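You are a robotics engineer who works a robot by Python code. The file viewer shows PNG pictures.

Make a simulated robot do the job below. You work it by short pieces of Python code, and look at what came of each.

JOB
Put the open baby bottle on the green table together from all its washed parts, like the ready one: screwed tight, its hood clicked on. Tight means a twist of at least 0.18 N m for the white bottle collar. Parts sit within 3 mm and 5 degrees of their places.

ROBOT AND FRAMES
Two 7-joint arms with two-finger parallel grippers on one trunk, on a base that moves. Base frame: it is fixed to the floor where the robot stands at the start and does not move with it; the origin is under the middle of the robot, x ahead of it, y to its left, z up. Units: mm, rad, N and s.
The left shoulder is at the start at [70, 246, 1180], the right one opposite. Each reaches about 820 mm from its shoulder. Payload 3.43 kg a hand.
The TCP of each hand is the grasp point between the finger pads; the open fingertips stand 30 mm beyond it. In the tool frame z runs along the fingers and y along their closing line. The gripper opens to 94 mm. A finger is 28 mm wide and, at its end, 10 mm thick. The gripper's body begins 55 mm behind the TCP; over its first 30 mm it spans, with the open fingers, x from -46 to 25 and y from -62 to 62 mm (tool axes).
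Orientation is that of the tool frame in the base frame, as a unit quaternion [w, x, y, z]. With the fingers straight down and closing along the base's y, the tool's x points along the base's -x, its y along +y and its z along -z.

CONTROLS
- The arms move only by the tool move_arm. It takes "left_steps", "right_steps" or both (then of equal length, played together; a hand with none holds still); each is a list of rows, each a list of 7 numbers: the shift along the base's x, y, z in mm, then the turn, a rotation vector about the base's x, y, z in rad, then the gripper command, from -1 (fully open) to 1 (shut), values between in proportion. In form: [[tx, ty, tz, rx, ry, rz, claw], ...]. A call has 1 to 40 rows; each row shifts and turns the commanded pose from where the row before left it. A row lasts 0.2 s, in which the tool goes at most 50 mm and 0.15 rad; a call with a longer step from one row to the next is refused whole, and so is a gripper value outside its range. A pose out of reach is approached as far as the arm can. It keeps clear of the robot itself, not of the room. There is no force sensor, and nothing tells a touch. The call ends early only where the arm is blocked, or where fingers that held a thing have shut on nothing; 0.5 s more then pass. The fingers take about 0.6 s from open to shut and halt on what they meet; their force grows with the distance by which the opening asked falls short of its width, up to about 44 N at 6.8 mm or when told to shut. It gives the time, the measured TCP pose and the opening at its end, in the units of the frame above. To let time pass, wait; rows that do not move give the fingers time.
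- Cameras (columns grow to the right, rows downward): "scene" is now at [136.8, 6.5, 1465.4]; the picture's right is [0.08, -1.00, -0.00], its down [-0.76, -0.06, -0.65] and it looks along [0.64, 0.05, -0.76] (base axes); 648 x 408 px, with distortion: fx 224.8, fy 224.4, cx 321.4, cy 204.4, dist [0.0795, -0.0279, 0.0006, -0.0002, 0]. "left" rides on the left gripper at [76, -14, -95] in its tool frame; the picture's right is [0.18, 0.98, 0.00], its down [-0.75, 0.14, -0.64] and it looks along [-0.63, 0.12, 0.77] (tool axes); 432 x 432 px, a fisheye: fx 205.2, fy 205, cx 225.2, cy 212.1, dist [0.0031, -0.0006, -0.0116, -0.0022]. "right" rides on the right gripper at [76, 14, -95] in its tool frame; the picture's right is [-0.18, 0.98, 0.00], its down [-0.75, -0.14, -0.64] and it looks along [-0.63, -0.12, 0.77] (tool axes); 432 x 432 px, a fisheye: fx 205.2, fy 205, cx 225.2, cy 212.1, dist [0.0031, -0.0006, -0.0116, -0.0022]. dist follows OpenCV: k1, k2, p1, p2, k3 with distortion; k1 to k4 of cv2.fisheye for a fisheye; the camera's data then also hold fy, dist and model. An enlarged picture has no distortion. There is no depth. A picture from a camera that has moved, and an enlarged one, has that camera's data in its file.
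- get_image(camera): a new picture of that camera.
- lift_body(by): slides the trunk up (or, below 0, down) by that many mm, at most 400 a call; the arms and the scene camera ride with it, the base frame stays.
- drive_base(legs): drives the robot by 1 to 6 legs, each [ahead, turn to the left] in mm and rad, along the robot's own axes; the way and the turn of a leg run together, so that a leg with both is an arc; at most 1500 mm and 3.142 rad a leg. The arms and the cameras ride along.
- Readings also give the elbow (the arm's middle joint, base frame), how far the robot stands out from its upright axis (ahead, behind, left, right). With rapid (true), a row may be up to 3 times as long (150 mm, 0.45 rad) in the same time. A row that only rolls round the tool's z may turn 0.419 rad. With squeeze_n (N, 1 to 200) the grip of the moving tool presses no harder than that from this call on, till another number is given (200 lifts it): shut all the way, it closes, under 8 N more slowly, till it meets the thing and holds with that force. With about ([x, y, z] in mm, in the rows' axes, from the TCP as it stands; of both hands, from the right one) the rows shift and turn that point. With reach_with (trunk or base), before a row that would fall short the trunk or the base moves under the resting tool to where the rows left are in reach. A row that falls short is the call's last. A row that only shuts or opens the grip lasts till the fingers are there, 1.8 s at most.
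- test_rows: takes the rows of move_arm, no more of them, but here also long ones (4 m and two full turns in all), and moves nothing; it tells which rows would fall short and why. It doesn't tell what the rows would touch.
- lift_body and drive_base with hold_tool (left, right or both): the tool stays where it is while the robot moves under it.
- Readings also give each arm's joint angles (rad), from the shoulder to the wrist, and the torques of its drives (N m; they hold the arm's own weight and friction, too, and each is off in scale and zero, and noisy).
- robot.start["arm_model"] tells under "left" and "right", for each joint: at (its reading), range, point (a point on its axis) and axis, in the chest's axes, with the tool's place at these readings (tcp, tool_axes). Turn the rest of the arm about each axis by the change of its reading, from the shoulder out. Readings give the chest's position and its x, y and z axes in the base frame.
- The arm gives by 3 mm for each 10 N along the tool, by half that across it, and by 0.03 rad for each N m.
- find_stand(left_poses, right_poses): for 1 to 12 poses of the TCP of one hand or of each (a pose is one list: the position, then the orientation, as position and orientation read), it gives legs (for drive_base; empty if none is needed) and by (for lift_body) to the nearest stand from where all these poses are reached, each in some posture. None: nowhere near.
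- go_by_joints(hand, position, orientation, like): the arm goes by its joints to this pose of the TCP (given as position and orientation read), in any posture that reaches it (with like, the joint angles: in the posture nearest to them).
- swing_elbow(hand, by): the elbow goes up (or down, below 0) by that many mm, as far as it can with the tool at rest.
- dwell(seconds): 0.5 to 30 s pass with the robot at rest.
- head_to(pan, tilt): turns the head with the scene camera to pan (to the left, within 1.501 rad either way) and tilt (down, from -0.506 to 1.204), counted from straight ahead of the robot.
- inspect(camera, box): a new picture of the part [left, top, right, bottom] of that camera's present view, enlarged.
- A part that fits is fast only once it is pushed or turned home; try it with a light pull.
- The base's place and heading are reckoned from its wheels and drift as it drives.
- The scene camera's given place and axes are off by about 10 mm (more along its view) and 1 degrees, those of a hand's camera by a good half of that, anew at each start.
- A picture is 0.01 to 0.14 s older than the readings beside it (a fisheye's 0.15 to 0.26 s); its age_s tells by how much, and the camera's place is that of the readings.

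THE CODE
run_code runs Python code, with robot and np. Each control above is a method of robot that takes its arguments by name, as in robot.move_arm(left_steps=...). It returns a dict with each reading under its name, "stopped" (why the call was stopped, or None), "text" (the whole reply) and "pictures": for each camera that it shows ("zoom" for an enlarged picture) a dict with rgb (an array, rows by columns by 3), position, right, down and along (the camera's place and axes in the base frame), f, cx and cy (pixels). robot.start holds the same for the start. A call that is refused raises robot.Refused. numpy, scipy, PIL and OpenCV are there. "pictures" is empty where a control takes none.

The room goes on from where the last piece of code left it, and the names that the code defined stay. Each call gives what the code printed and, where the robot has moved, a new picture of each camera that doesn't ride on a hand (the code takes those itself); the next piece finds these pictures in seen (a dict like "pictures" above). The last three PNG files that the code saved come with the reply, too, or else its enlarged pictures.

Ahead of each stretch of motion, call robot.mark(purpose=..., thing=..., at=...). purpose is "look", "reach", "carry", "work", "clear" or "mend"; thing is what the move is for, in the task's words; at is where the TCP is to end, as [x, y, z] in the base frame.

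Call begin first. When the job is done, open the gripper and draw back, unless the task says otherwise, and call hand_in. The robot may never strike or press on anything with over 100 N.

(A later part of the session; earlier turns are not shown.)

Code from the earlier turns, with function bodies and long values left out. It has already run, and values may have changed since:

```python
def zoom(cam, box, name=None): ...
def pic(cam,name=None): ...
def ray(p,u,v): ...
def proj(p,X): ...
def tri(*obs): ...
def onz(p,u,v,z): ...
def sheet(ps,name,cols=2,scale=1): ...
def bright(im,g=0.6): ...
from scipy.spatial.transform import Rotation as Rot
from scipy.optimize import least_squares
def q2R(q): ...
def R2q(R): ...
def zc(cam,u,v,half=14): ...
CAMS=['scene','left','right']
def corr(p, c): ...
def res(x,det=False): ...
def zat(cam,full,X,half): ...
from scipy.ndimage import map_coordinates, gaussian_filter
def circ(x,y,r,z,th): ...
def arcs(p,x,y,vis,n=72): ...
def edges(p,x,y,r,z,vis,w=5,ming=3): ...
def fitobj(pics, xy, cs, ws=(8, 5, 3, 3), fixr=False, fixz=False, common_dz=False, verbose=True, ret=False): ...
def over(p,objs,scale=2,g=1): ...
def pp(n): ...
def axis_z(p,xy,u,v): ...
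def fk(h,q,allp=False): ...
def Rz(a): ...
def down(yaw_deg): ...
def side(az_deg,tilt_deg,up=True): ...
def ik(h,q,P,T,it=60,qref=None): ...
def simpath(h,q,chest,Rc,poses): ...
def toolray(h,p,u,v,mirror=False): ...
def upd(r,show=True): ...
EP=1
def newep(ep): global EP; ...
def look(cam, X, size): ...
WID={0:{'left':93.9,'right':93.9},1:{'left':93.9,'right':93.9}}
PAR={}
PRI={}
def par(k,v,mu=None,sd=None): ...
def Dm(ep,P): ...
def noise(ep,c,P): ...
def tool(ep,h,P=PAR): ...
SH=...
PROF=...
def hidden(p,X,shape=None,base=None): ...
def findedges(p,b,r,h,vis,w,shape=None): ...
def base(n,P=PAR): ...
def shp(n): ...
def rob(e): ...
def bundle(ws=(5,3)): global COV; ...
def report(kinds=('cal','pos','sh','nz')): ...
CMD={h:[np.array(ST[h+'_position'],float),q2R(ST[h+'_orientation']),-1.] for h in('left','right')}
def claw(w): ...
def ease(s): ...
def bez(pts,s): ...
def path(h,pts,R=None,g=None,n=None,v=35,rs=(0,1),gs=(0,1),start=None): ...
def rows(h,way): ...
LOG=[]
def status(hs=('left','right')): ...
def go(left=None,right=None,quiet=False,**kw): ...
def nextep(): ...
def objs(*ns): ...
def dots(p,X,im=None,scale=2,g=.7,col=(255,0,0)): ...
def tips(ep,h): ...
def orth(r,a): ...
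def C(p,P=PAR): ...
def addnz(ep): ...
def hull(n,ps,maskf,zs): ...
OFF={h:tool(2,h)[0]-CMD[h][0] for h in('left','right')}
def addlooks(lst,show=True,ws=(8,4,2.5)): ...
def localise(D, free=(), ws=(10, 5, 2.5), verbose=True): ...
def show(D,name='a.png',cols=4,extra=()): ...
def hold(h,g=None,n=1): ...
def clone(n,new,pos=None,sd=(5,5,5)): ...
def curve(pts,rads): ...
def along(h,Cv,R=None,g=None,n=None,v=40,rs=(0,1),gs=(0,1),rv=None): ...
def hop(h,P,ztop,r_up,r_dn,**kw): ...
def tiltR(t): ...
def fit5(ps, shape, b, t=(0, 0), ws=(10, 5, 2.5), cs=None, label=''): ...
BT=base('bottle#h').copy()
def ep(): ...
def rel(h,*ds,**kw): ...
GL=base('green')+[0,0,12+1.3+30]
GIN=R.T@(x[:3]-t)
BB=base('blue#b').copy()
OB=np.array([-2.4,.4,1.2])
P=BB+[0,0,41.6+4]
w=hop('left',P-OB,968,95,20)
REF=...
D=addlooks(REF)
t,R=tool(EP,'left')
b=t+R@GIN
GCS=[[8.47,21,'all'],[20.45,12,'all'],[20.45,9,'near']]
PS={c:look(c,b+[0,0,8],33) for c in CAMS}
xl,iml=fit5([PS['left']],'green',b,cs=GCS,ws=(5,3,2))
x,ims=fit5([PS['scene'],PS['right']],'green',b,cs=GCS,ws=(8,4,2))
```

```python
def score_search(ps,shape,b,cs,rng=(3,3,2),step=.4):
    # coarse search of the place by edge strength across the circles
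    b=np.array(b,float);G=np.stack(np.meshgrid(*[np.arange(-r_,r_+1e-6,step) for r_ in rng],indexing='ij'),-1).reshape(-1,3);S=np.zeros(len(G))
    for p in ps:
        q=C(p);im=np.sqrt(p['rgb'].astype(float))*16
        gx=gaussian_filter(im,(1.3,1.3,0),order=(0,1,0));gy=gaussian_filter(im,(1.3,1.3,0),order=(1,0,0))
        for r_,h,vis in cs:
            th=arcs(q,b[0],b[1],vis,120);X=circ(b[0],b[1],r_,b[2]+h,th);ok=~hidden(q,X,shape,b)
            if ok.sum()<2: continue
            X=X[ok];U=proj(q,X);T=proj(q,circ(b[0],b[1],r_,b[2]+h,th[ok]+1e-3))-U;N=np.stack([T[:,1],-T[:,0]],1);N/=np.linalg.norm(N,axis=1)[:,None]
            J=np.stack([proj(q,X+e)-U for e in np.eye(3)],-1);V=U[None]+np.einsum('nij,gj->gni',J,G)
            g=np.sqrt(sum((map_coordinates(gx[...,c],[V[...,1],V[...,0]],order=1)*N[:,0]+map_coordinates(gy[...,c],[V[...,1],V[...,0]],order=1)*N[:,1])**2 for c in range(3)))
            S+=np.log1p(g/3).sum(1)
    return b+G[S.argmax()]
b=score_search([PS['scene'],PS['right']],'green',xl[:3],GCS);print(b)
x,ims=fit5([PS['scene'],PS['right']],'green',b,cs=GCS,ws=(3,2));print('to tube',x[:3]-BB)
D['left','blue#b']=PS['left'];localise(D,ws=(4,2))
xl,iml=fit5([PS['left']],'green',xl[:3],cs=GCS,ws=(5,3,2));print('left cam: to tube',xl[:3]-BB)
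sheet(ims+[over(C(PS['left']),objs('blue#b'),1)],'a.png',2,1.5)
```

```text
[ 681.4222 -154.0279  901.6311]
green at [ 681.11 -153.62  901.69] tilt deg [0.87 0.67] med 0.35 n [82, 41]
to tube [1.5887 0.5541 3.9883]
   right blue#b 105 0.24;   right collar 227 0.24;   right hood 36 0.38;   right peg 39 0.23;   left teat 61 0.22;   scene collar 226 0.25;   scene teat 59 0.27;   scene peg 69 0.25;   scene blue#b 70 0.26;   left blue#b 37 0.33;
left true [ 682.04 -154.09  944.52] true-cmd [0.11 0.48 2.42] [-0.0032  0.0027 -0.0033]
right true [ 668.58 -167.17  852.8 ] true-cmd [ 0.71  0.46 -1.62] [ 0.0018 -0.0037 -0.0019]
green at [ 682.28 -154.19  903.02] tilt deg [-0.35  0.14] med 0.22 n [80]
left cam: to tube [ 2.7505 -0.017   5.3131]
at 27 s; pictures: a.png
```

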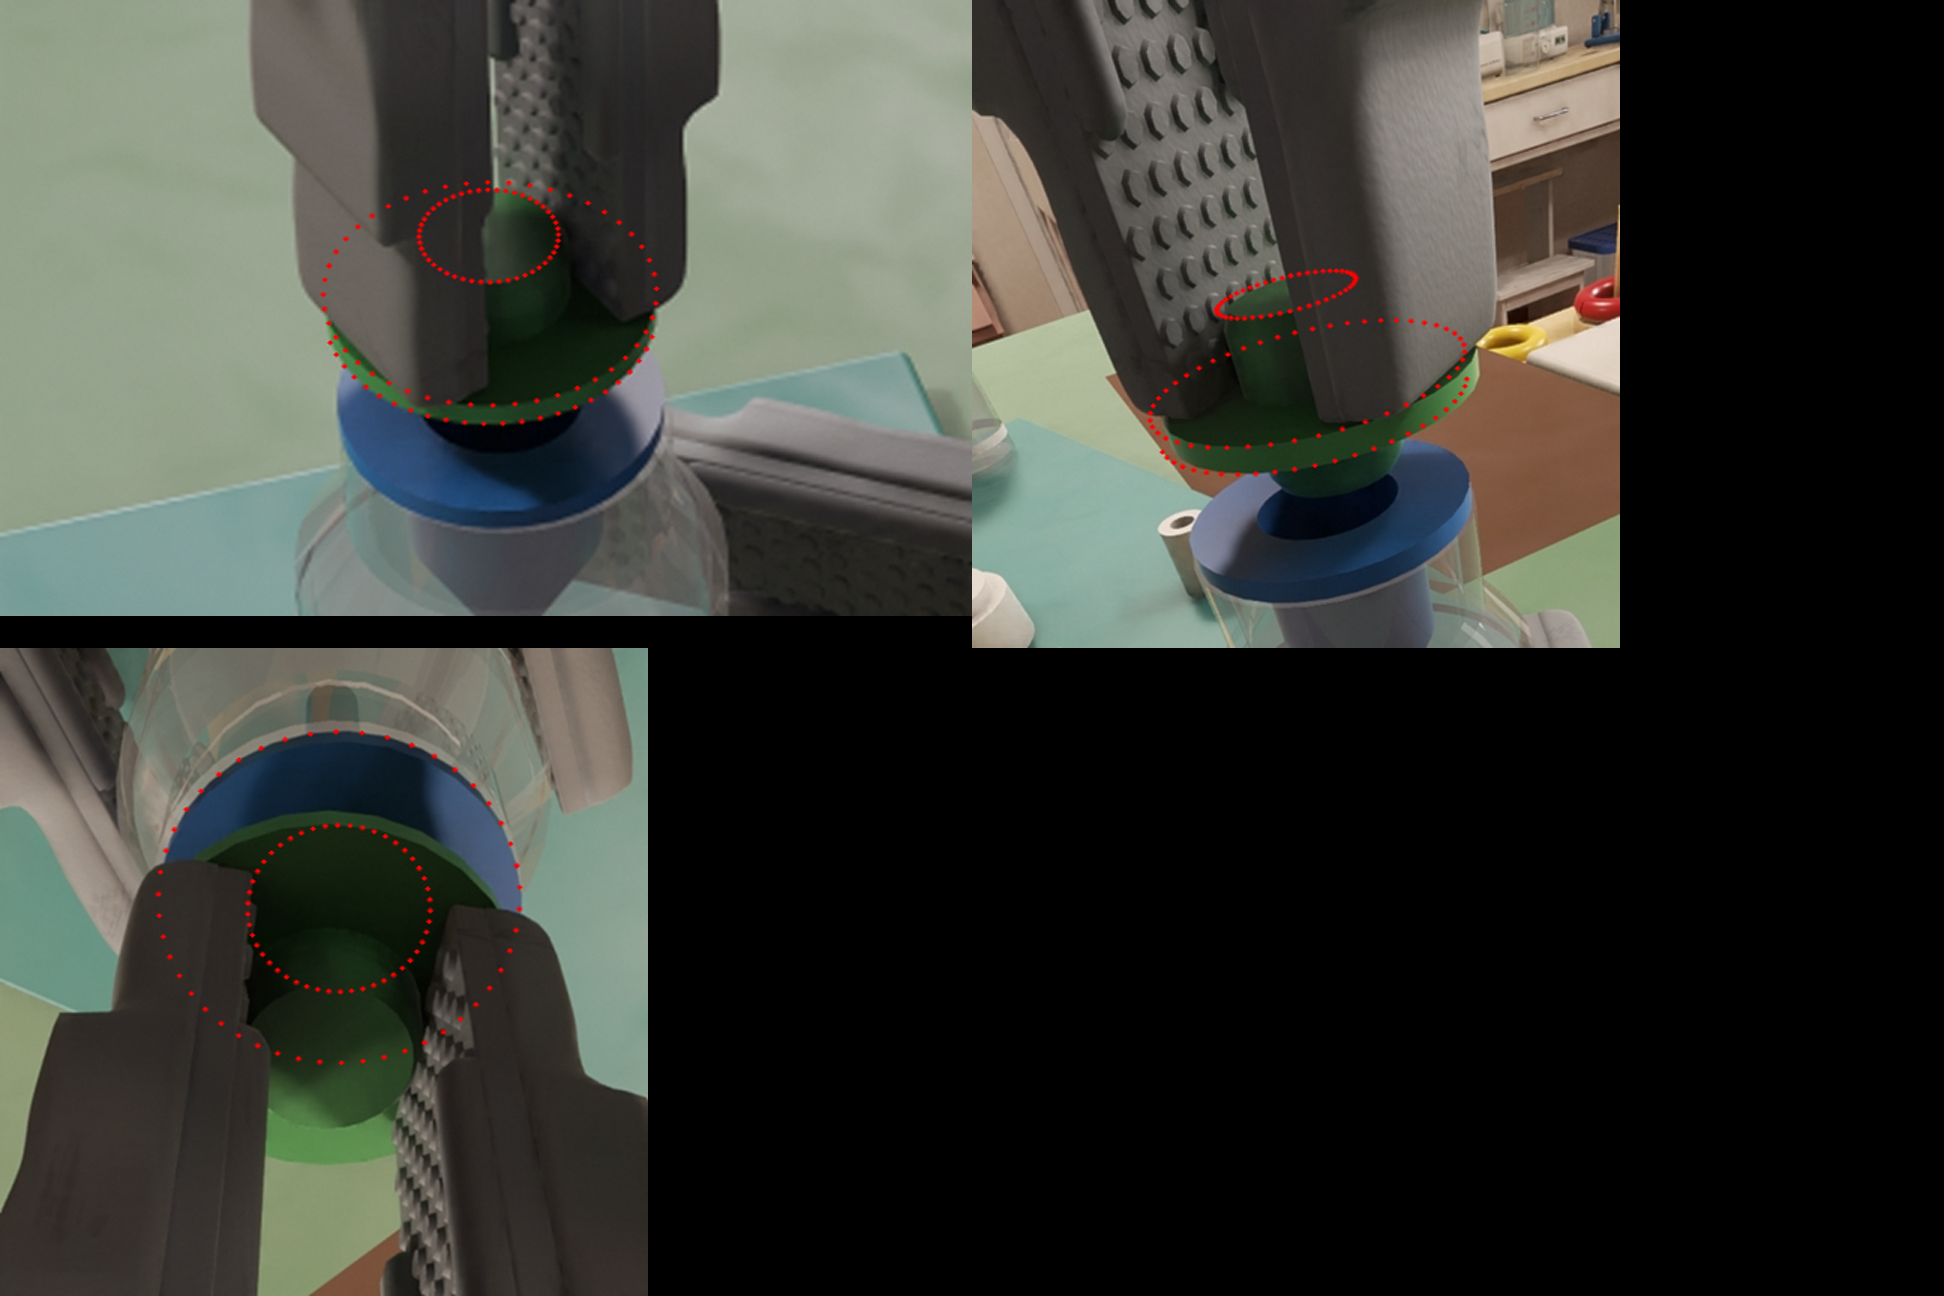

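```python
def hidden(p,X,shape=None,base=None):
    o=p['position'];hid=np.zeros(len(X),bool)
    for h in('left','right'):
        P0,R=tool(p['ep'],h);w=WID[p['ep']][h]/2
        a=(X-P0)@R;b=(o-P0)@R
        for lo,hi in [([-14,w,0],[14,w+10.5,29]),([-14,-w-10.5,0],[14,-w,29]),([-15,w-2,-55],[15,w+19,3]),([-15,-w-19,-55],[15,-w+2,3]),([-30,-62,-130],[27,62,-54])]:
            d=b-a;d[abs(d)<1e-9]=1e-9;t1=(np.array(lo)-a)/d;t2=(np.array(hi)-a)/d
            tn=np.minimum(t1,t2).max(1);tf=np.maximum(t1,t2).min(1);hid|=(tn<tf)&(tf>0)&(tn<1)
    if shape in PROF:
        d=o-X;d/=np.linalg.norm(d,axis=1)[:,None];Q=X[:,None]+np.arange(1.5,60,1.)[None,:,None]*d[:,None]-base
        hid|=(np.hypot(Q[...,0],Q[...,1])<np.interp(Q[...,2],*PROF[shape],left=0,right=0)-.2).any(1)
    return hid
def localise(D,free=(),ws=(10,5,2.5),verbose=True):
    keys=sorted({('nz',p['ep'],p['cam']) for p in D.values()})+[('pos',n) for n in free]
    sz=np.cumsum([0]+[len(PAR[k]) for k in keys])
    for w in ws:
        EE=[];fs=1. if w<6 else 3.
        for (c,n_),p in D.items():
            q=C(p);rz=PAR['sh',shp(n_)].reshape(-1,2)
            EE.append((n_,p,rz,[e for e in [(i,)+findedges(q,base(n_),*rz[i],SH[shp(n_)][i][2],w,shp(n_)) for i in range(len(rz))] if len(e[1])>3]))
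        def f(x,det=False):
            for k,a,b in zip(keys,sz,sz[1:]): PAR[k]=x[a:b].copy()
            out=[(PAR[k]-PRI[k][0])/PRI[k][1]*([3,3,3,1,1,1] if k[0]=='nz' else 1) for k in keys]
            for n_,p,rz,E in EE:
                q=C(p);b=base(n_);e=[((proj(q,circ(b[0],b[1],rz[i,0],b[2]+rz[i,1],th))-U)*N).sum(1) for i,th,U,N in E];out+=[fs*rob(a/fs) for a in e]
                if det and e: print('  ',p['cam'],n_,len(np.concatenate(e)),np.median(abs(np.concatenate(e))).round(2),end=';')
            return np.concatenate(out)
        s=least_squares(f,np.concatenate([PAR[k] for k in keys]),x_scale='jac')
        f(s.x,verbose and w==ws[-1])
    if verbose:
        print()
        for h in('left','right'):
            if ('nz',EP,h) in keys:
                t,R=tool(EP,h);print(h,'true',t.round(2),'true-cmd',(t-CMD[h][0]).round(2),Rot.from_matrix(R@CMD[h][1].T).as_rotvec().round(4))
        for n_ in free: print(n_,base(n_).round(2))
P0=CMD['left'][0];d=np.array([-2.8,.45,0])
w=[[P0+d*f+[0,0,-z],CMD['left'][1],1.] for f,z in[(.7,.7),(1,2),(1,4.5),(1,8),(1,11.5),(1,14.5),(1,16),(1,16)]]
robot.mark(purpose='work',thing='green vent insert',at=w[-1][0].tolist())
go(left=w)
ep();D=addlooks([r_ for r_ in REF if r_[1]!='blue#b']);localise(D,ws=(8,4,2))
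b=BB+[0,0,-9]
PS={c:look(c,b+[0,0,8],33) for c in CAMS}
GCS=[[8.47,21,'all'],[20.45,12,'all'],[20.45,9,[(-85,85)]],[20.48,6,[(-85,85)]]]
x,ims=fit5([PS['scene'],PS['right']],'green',b,cs=GCS,ws=(4,2));print('to tube',x[:3]-BB)
sheet(ims+[PS['left'],PS['right']],'a.png',2,1.5)
```

```text
t 28.9 chest [81.1, -13.8, 1079.7]
left [678.6, -153.2, 938.2] err [-0.5  0.9 12.1] [ 0.004  0.001 -0.003] w 18.1 
   q [2.218, -0.169, 0.33, 1.049, 0.216, -1.393, 1.484] tq [5.75, 1.62, -1.18, -1.17, -0.22, 0.7, 0.1]
   right collar 226 0.23;   right hood 35 0.24;   right peg 43 0.23;   left teat 61 0.21;   scene collar 226 0.24;   scene teat 59 0.25;   scene peg 66 0.24;
left true [ 678.62 -152.48  938.86] true-cmd [-0.51  1.65 12.75] [ 0.0041  0.0007 -0.0033]
right true [ 668.39 -167.55  852.77] true-cmd [ 0.52  0.08 -1.65] [ 0.0001 -0.0046 -0.0043]
green at [ 679.71 -154.09  888.62] tilt deg [ 0.67 -0.45] med 0.28 n [77, 77]
to tube [ 0.1831  0.0897 -9.0824]
at 29 s; pictures: scene, a.png
```

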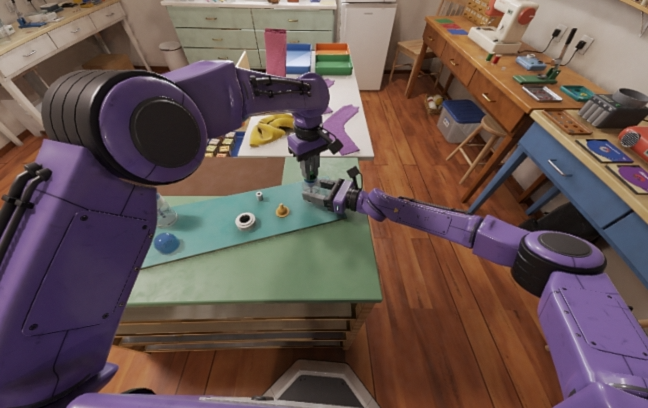

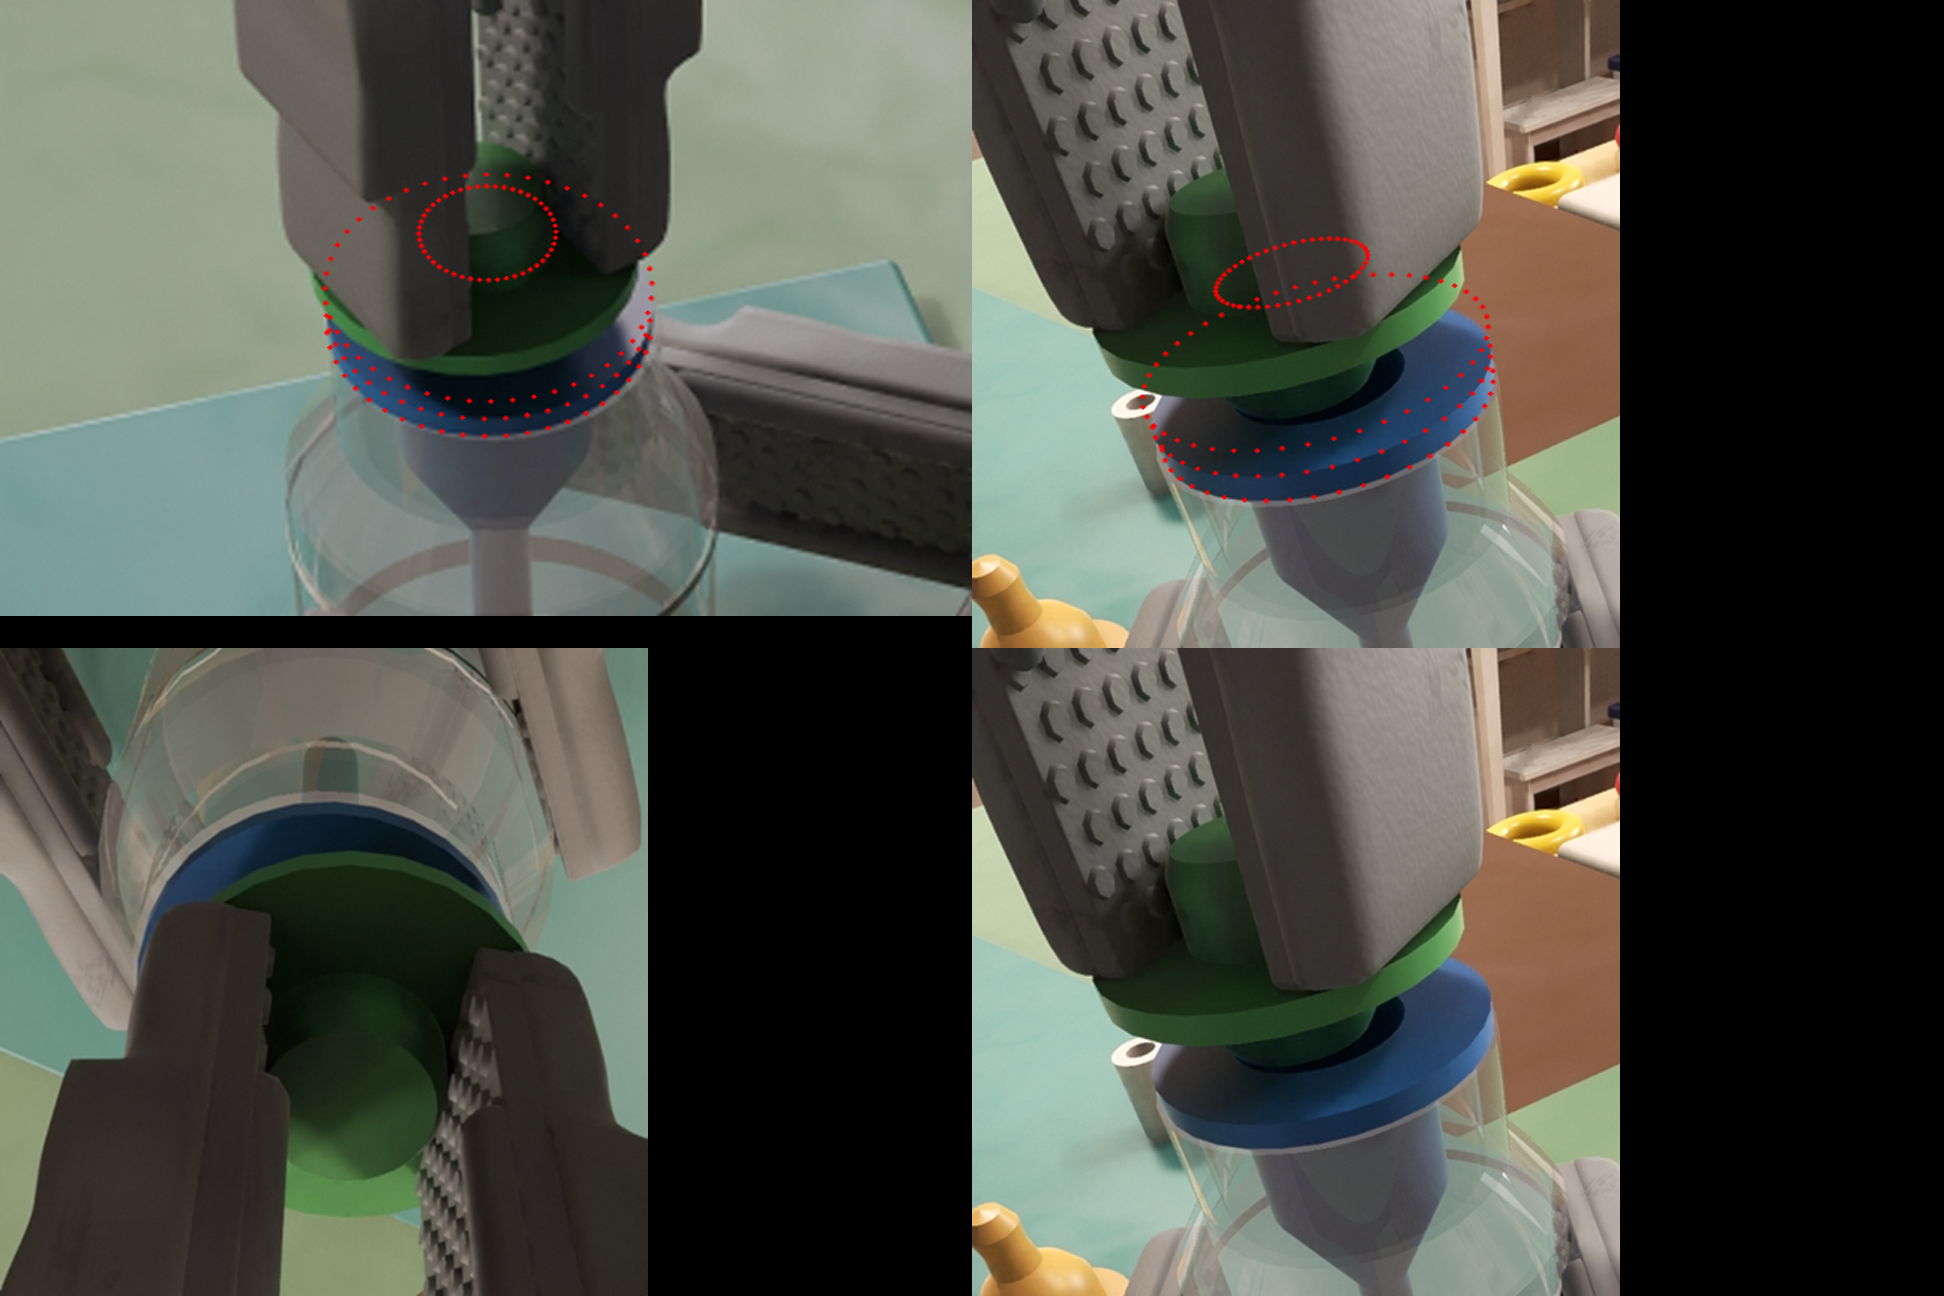

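```python
GCS=[[8.47,21,'all'],[20.45,12,'all'],[20.45,9,[(-85,85)]]]
BCS=[[20.48,0,[(-110,110)]],[20.48,-3,[(-85,85)]],[10.37,0,[(-20,100)]]]
def meas_green(PS):
    t,R=tool(EP,'left');b=t+R@GIN
    xl,iml=fit5([PS['left']],'green',b,cs=GCS,ws=(5,3,2));print('in tool',R.T@(xl[:3]-t),'to tube',xl[:3]-BB)
    b=score_search([PS['scene'],PS['right']],'green',xl[:3],GCS)
    x,ims=fit5([PS['scene'],PS['right']],'green',b,cs=GCS,ws=(3,2))
    xb,imb=fit5([PS['scene'],PS['right']],'blue',BB,cs=BCS,ws=(4,2));print('to tube',x[:3]-xb[:3])
    sheet(ims+imb,'a.png',2,1.5);return x,xb
x,xb=meas_green(PS)
for s in LOG[-2:]: print(s['left_position'],s['chest position'],s['chest axes'],s['robot x, y, heading'],s['right_position'])
```

```text
green at [ 678.81 -152.2   897.47] tilt deg [0.6  0.58] med 0.24 n [87]
in tool [-0.248   0.0222 41.3848] to tube [-0.7114  1.9732 -0.2299]
green at [ 678.55 -152.11  897.31] tilt deg [1.07 0.15] med 0.38 n [89, 76]
blue at [ 679.61 -154.21  897.53] tilt deg [ 0.52 -0.07] med 0.29 n [72, 102]
to tube [-1.0603  2.0978 -0.2198]
[683.8, -154.4, 943.2] [83.4, -12.6, 1080.0] [[0.9422, -0.3351, -0.0001], [0.3351, 0.9422, 0.0], [0.0001, 0.0, 1.0]] [83.5, -13.5, -0.34] [668.2, -169.3, 853.0]
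[678.6, -153.2, 938.2] [81.1, -13.8, 1079.7] [[0.9422, -0.3349, 0.0023], [0.3349, 0.9422, 0.0002], [-0.0022, 0.0006, 1.0]] [83.5, -13.5, -0.34] [668.0, -169.2, 852.9]
at 29 s; pictures: a.png
```

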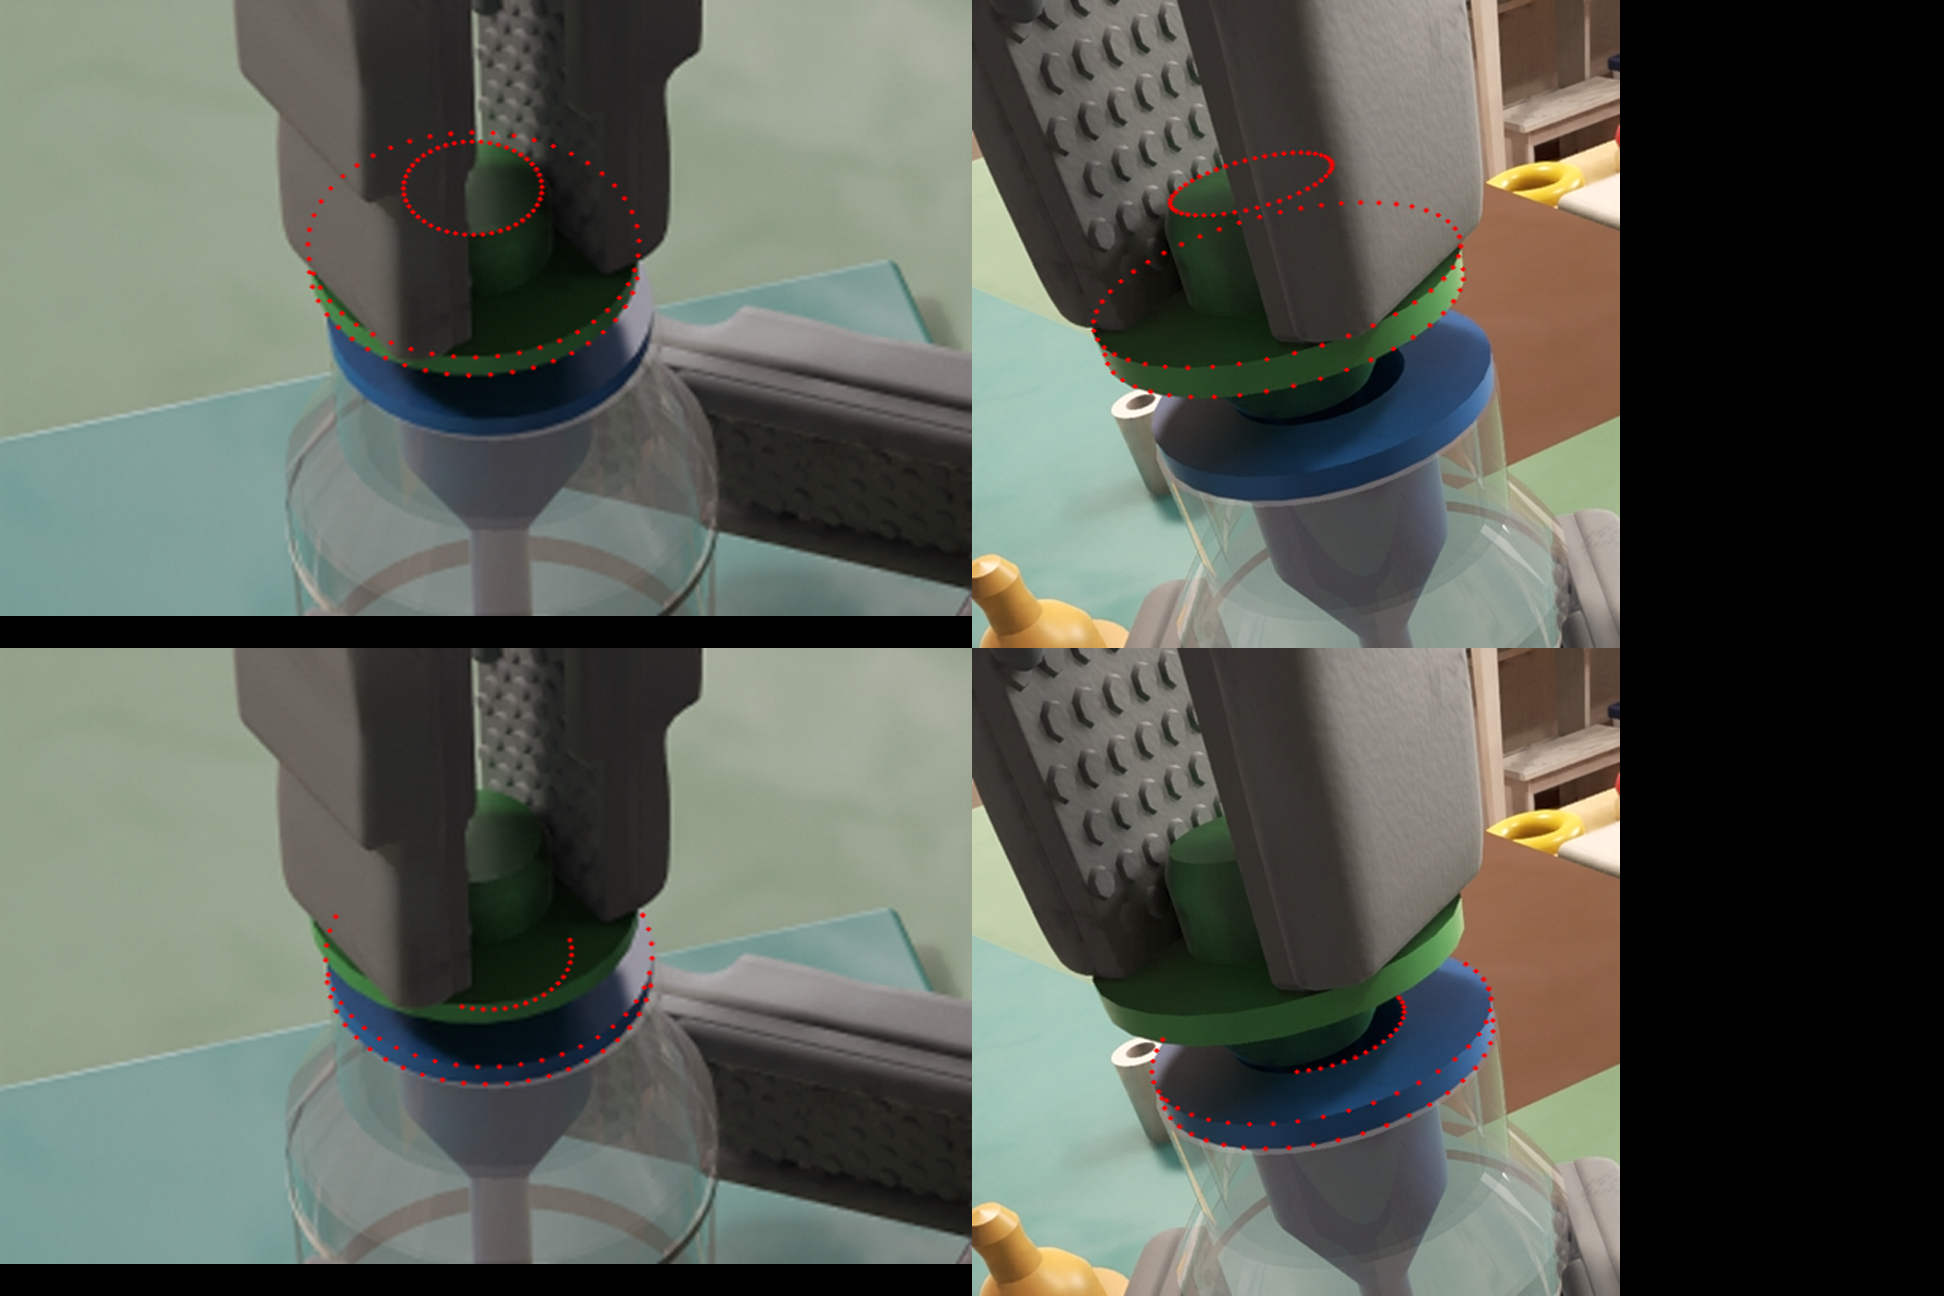

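```python
P0=CMD['left'][0];d=np.array([.9,-1.8,0])
w=[[P0+d*f+[0,0,z],CMD['left'][1],1.] for f,z in[(0,5),(.1,9),(.6,10),(1,10),(1,10),(1,10)]]
robot.mark(purpose='mend',thing='green vent insert',at=w[-1][0].tolist())
go(left=w)
ep();D=addlooks([r_ for r_ in REF if r_[1]!='blue#b']);localise(D,ws=(8,4,2))
PS={c:look(c,BB+[0,0,3],33) for c in CAMS}
x,xb=meas_green(PS)
```

```text
t 30.2 chest [84.2, -13.9, 1080.3]
left [680.9, -156.2, 936.3] err [ 0.9 -0.3  0.2] [ 0.004  0.003 -0.001] w 18.1 
   q [2.213, -0.175, 0.33, 1.04, 0.222, -1.396, 1.489] tq [16.71, 3.04, 0.74, -7.22, 0.0, -0.08, 0.13]
   right collar 224 0.24;   right hood 36 0.24;   right peg 41 0.26;   left teat 59 0.24;   scene collar 226 0.23;   scene teat 59 0.25;   scene peg 70 0.25;
left true [ 680.02 -155.36  936.86] true-cmd [-0.01  0.56  0.76] [ 0.0037  0.0028 -0.0013]
right true [ 668.82 -167.55  852.97] true-cmd [ 0.95  0.08 -1.45] [ 0.0012 -0.0024 -0.0001]
green at [ 680.2  -155.22  895.49] tilt deg [0.21 0.33] med 0.24 n [87]
in tool [-0.2733 -0.1148 41.3689] to tube [ 0.6728 -1.0472 -2.2076]
green at [ 679.49 -155.85  895.34] tilt deg [-0.2   0.77] med 0.31 n [87, 71]
blue at [ 679.83 -154.5   897.78] tilt deg [-0.43 -0.  ] med 0.32 n [80, 87]
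to tube [-0.3377 -1.3446 -2.4376]
at 30 s; pictures: scene, a.png
```

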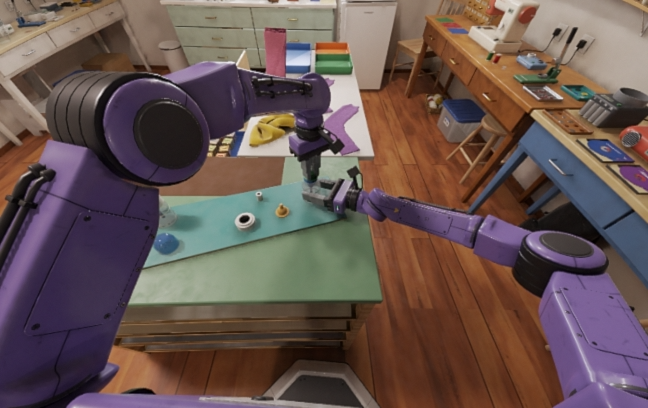

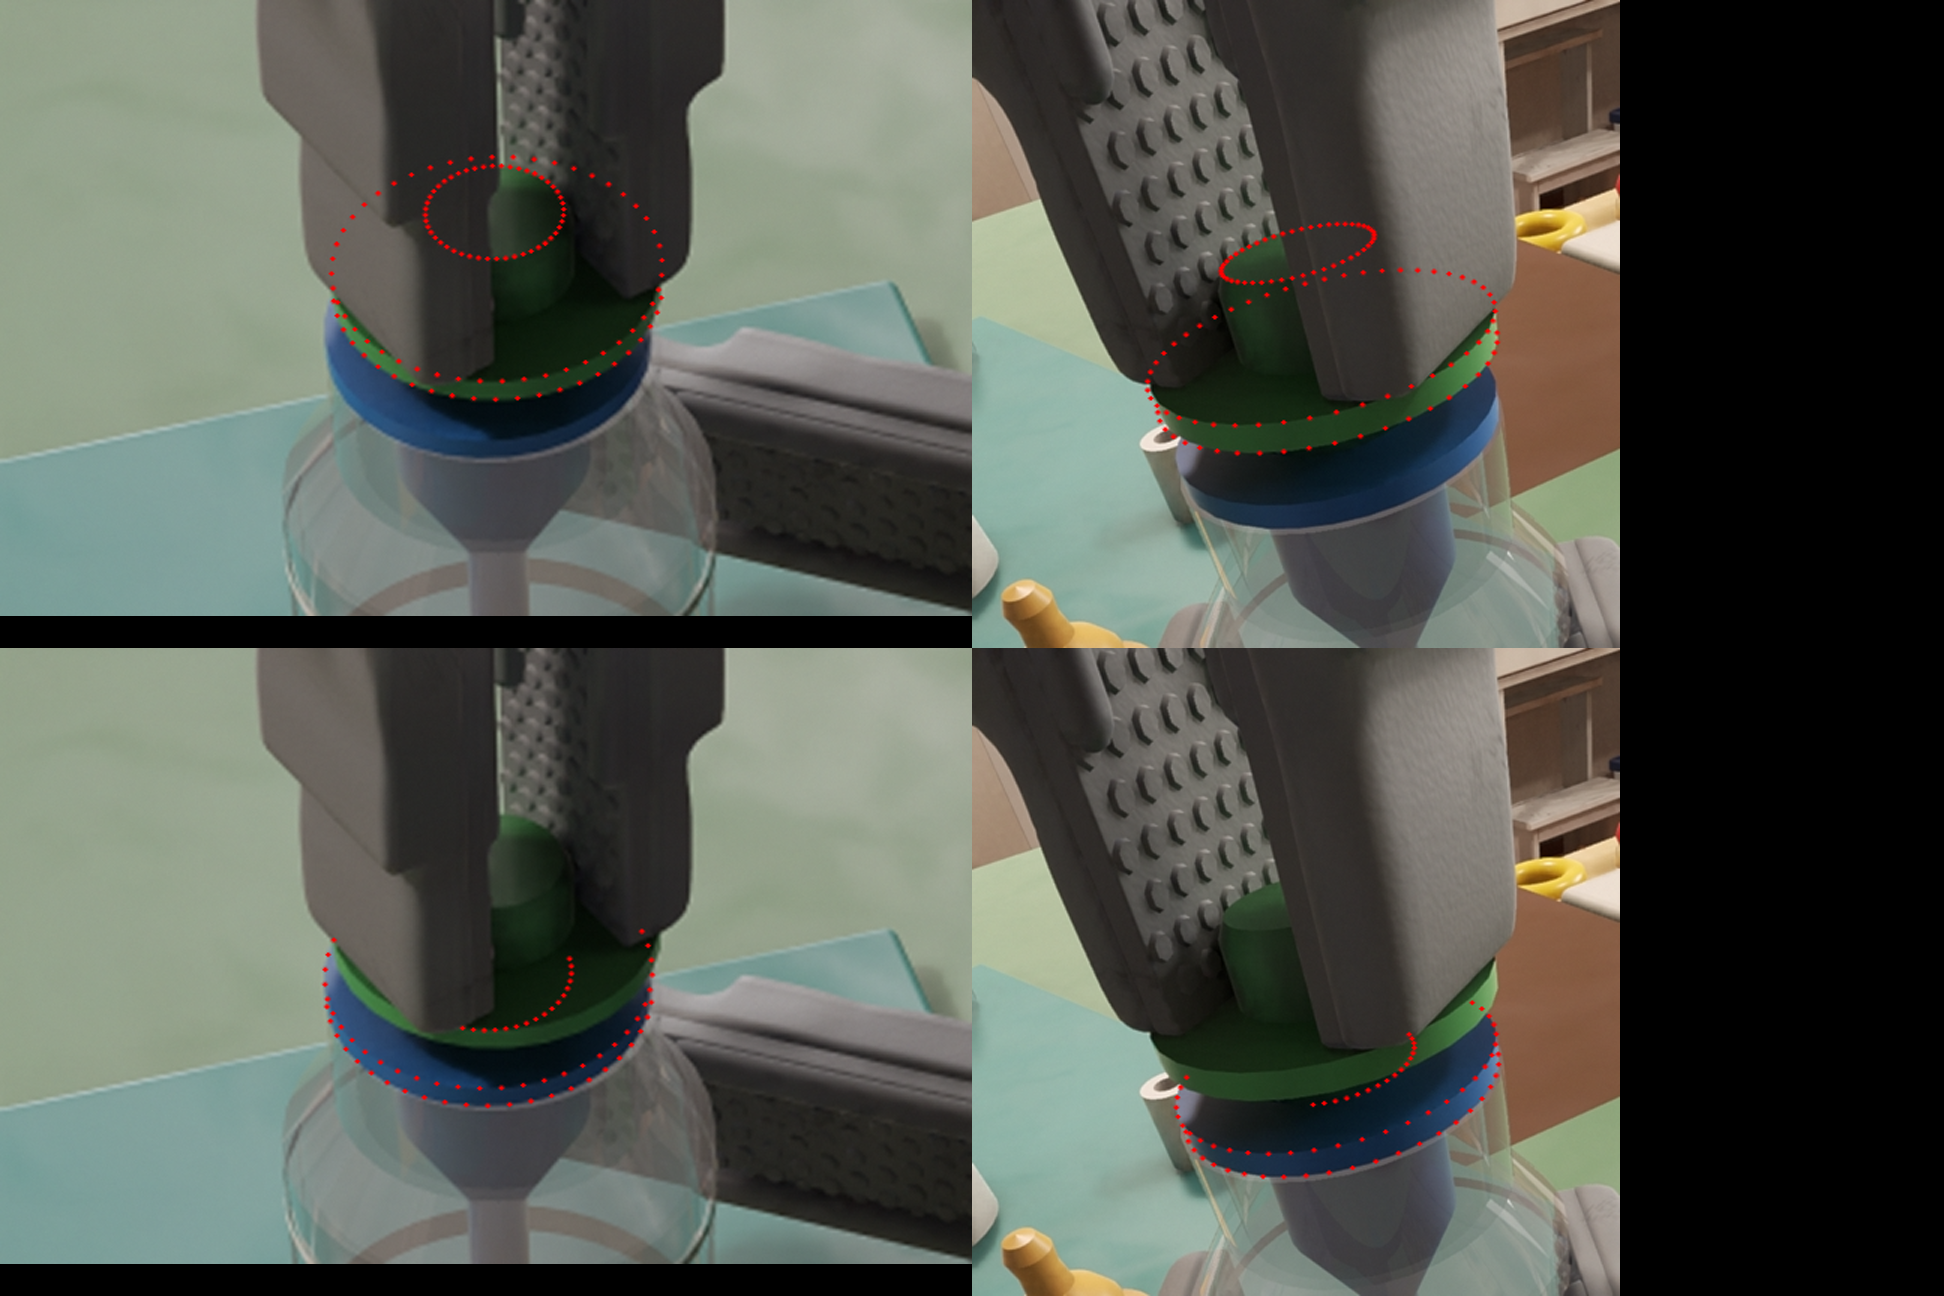

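```python
P0=CMD['left'][0];d=np.array([-.2,.5,0])
w=[[P0+d*f+[0,0,-z],CMD['left'][1],1.] for f,z in[(.7,1),(1,3.5),(1,6.5),(1,9),(1,10.2),(1,10.2)]]
robot.mark(purpose='work',thing='green vent insert',at=w[-1][0].tolist())
go(left=w)
ep();D=addlooks([r_ for r_ in REF if r_[1]!='blue#b']);localise(D,ws=(8,4,2))
PS={c:look(c,BB+[0,0,3],33) for c in CAMS}
BCS=[[20.48,0,[(-80,80)]],[20.48,-3,[(-85,85)]]]
x,xb=meas_green(PS)
```

```text
t 31.5 chest [82.9, -14.8, 1079.1]
left [680.4, -156.0, 928.8] err [ 0.6 -0.6  2.9] [ 0.    -0.002 -0.003] w 18.1 
   q [2.208, -0.175, 0.325, 1.052, 0.213, -1.368, 1.477] tq [13.22, 2.96, 0.3, -4.98, -0.06, 0.29, 0.05]
   right collar 226 0.23;   right hood 36 0.38;   right peg 37 0.25;   left teat 59 0.22;   scene collar 229 0.24;   scene teat 59 0.24;   scene peg 69 0.24;
left true [ 679.02 -154.77  929.88] true-cmd [-0.81  0.65  3.98] [ 0.0006 -0.0018 -0.0032]
right true [ 668.33 -168.04  853.13] true-cmd [ 0.46 -0.41 -1.3 ] [ 0.0025 -0.0024 -0.0032]
green at [ 679.34 -154.75  888.46] tilt deg [0.07 0.12] med 0.23 n [71]
in tool [-0.2388 -0.0799 41.4227] to tube [-0.1817 -0.5701 -9.2445]
green at [ 679.32 -155.09  888.54] tilt deg [-0.    0.07] med 0.27 n [80, 72]
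blue at [ 679.92 -154.63  897.83] tilt deg [ 0.53 -1.79] med 0.74 n [58, 51]
to tube [-0.6019 -0.4621 -9.2885]
at 32 s; pictures: scene, a.png
```

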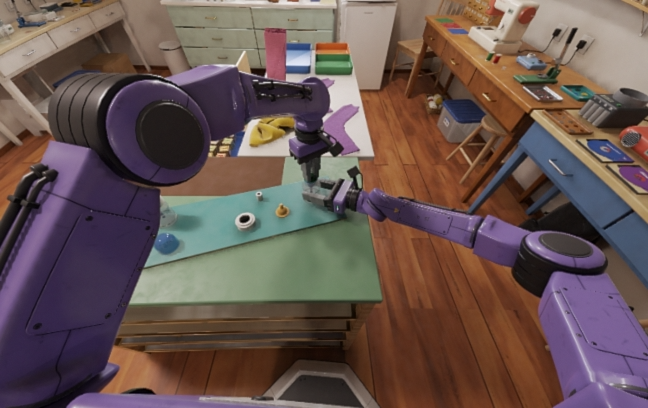

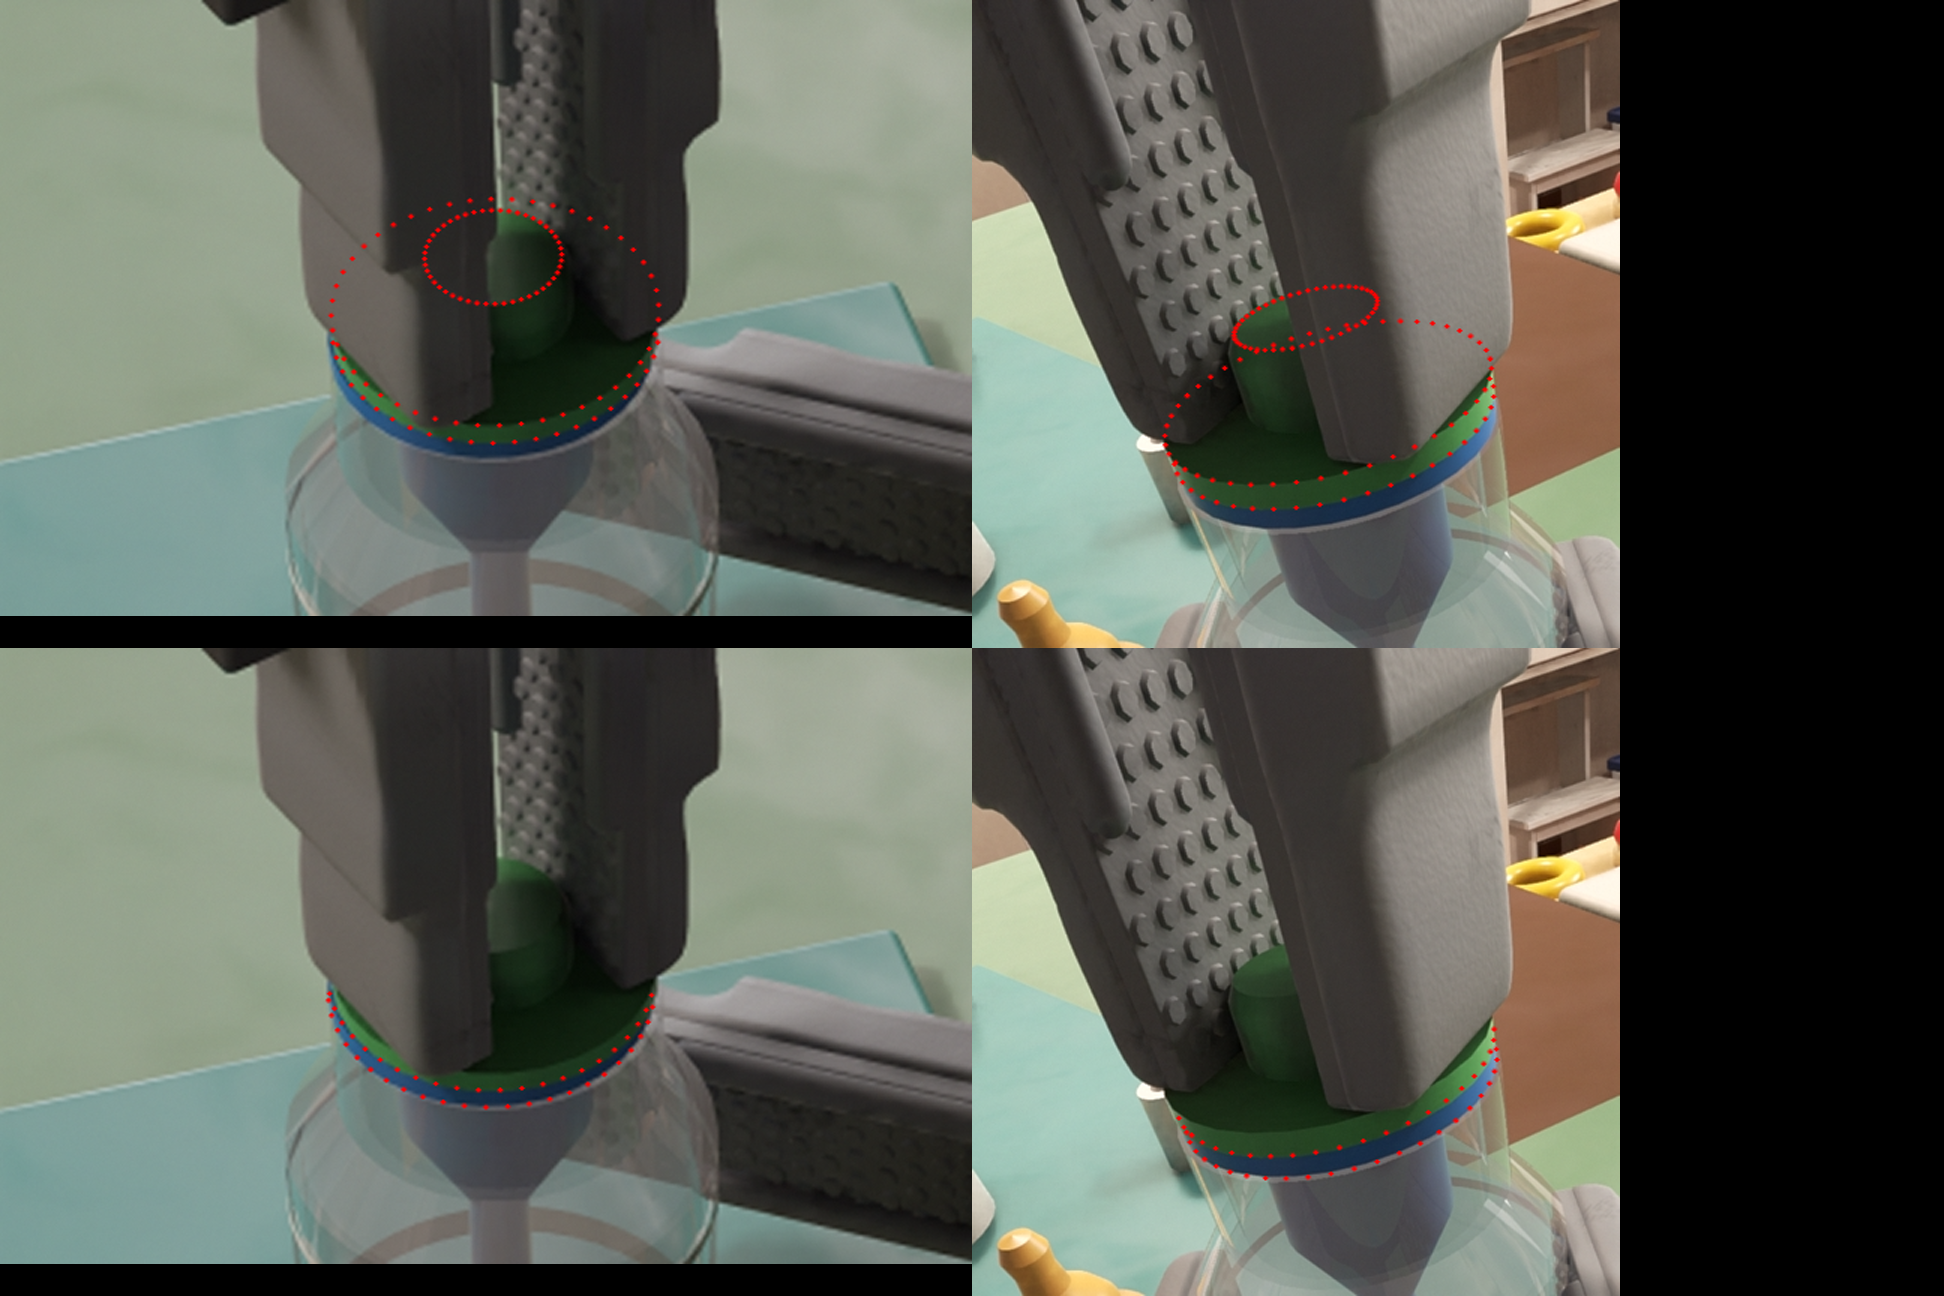

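```python
P0=CMD['left'][0];R0_=CMD['left'][1]
robot.mark(purpose='clear',thing='green vent insert',at=(P0+[0,0,3.4]).tolist())
go(left=[[P0+[0,0,3.4],R0_,1.],[P0+[0,0,3.4],R0_,claw(32)]],quiet=True)
OFF['left']=np.array([-.4,.7,1.0])
GL=base('teat')+[0,0,3+1.2+30]
robot.mark(purpose='reach',thing='teat',at=GL.tolist())
w=hop('left',GL-OFF['left'],955,10,50,g=claw(44),gs=(.2,.5),v=32)
go(left=w+[w[-1]])
ep();clone('green','green#b',[679.3,-154.9,888.6],(1,1,.3))
D=addlooks([('right','hood',10,38),('right','green#b',12,30),('right','peg',13,25),('left','teat',8,35),('left','collar',12,38),('left','peg',13,25),('scene','collar',12,38),('scene','green#b',12,30),('scene','hood',10,38)]);localise(D,free=['green#b'],ws=(8,4,2))
t,R=tool(EP,'left');print('teat in tool',R.T@(base('teat')-t))
show({k:v for k,v in D.items() if k[0]!='scene'},cols=3)
```

```text
t 34.9 chest [82.6, -13.7, 1079.0]
left [647.2, -56.2, 843.1] err [1.5 0.2 0.1] [ 0.    -0.002  0.005] w 42.5 
   q [2.311, -0.038, 0.239, 1.562, 0.017, -0.897, 1.278] tq [15.43, 2.14, 0.99, -5.63, -0.08, -0.06, 0.09]
   right hood 14 0.2;   right green#b 79 0.16;   right peg 29 0.22;   left teat 49 0.27;   left collar 200 0.16;   left peg 33 0.27;   scene collar 224 0.25;   scene green#b 114 0.25;   scene hood 36 0.23;
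left true [645.38 -56.9  843.79] true-cmd [-0.36 -0.49  0.83] [ 0.0015 -0.0009  0.0027]
right true [ 668.88 -167.63  852.72] true-cmd [ 1.01  0.   -1.7 ] [ 0.0031 -0.0036  0.0008]
green#b [ 679.27 -153.53  888.66]
teat in tool [-0.3209  1.0955 34.0283]
at 35 s; pictures: scene, a.png
```

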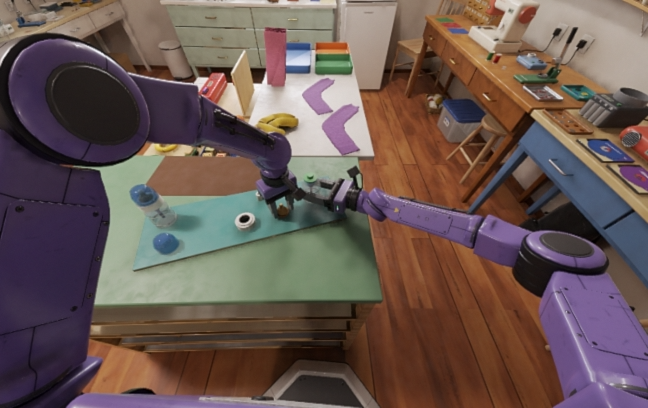

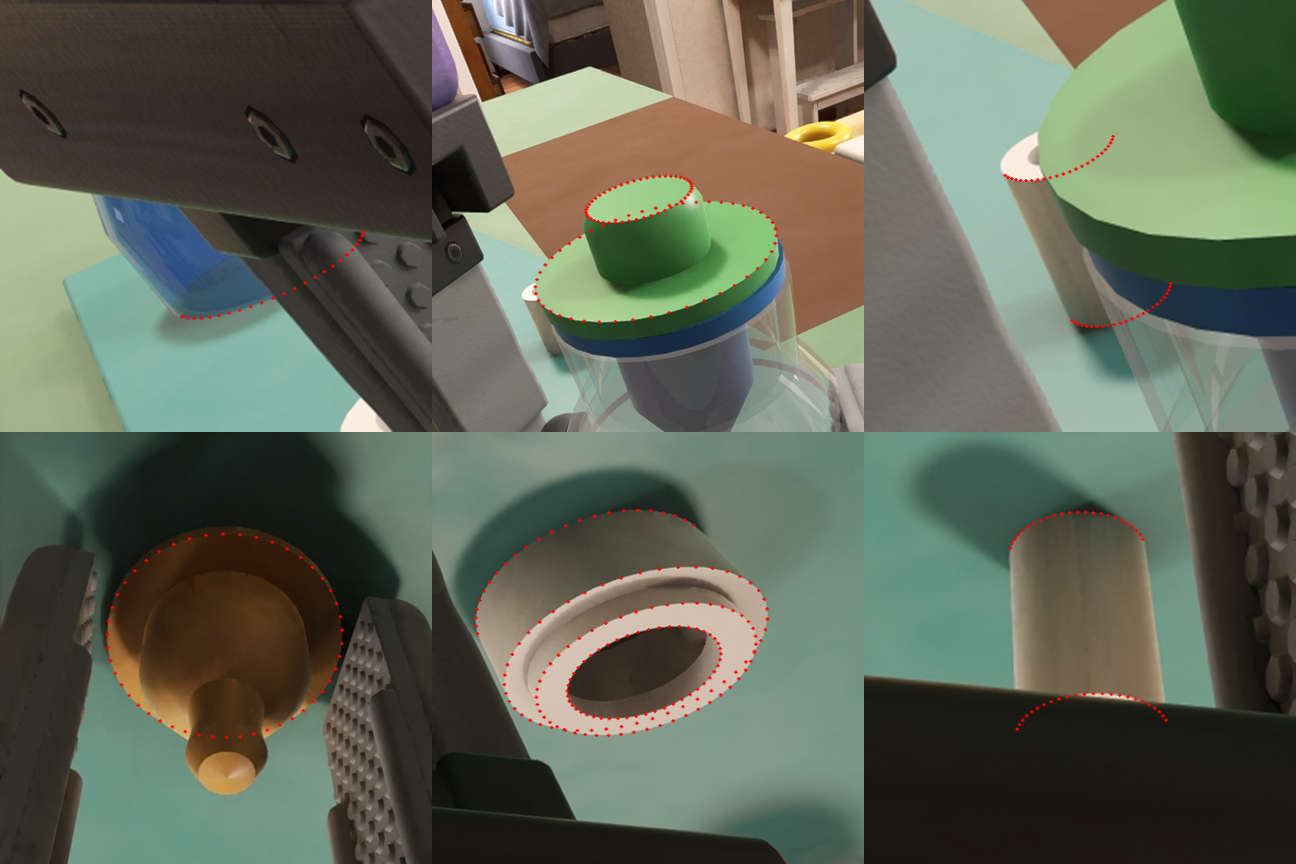

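```python
go(left=hold('left',1.),squeeze_n=10)
ep();D=addlooks([('left','collar',12,38),('left','peg',13,25)]);localise(D,ws=(8,4,2))
TCS=[[20.49,3,'all'],[20.49,0,[(-80,80)]]]
t,R=tool(EP,'left');p=look('left',base('teat')+[0,0,10],35)
b=score_search([p],'teat',base('teat'),TCS,rng=(2,2,.4))
x,ims=fit5([p],'teat',b,cs=TCS,ws=(3,2));TIN=R.T@(x[:3]-t);print('in tool',TIN)
sheet(ims,'a.png',1,1.5)
```

```text
t 36.3 chest [82.6, -13.7, 1079.0]
left [646.7, -56.5, 842.7] err [ 1.  -0.1 -0.3] [ 0.    -0.002  0.005] w 27.9 
   q [2.311, -0.038, 0.239, 1.564, 0.017, -0.895, 1.279] tq [15.72, 1.8, 0.78, -5.02, -0.13, 0.15, 0.06]
   left collar 226 0.22;   left peg 18 0.27;
left true [645.83 -57.28 843.64] true-cmd [ 0.09 -0.87  0.67] [ 0.0011 -0.0012  0.0039]
teat at [646.03 -57.36 810.56] tilt deg [-0.35  0.19] med 0.18 n [38]
in tool [-0.1078 -0.1628 33.0746]
at 36 s; pictures: scene, a.png
```

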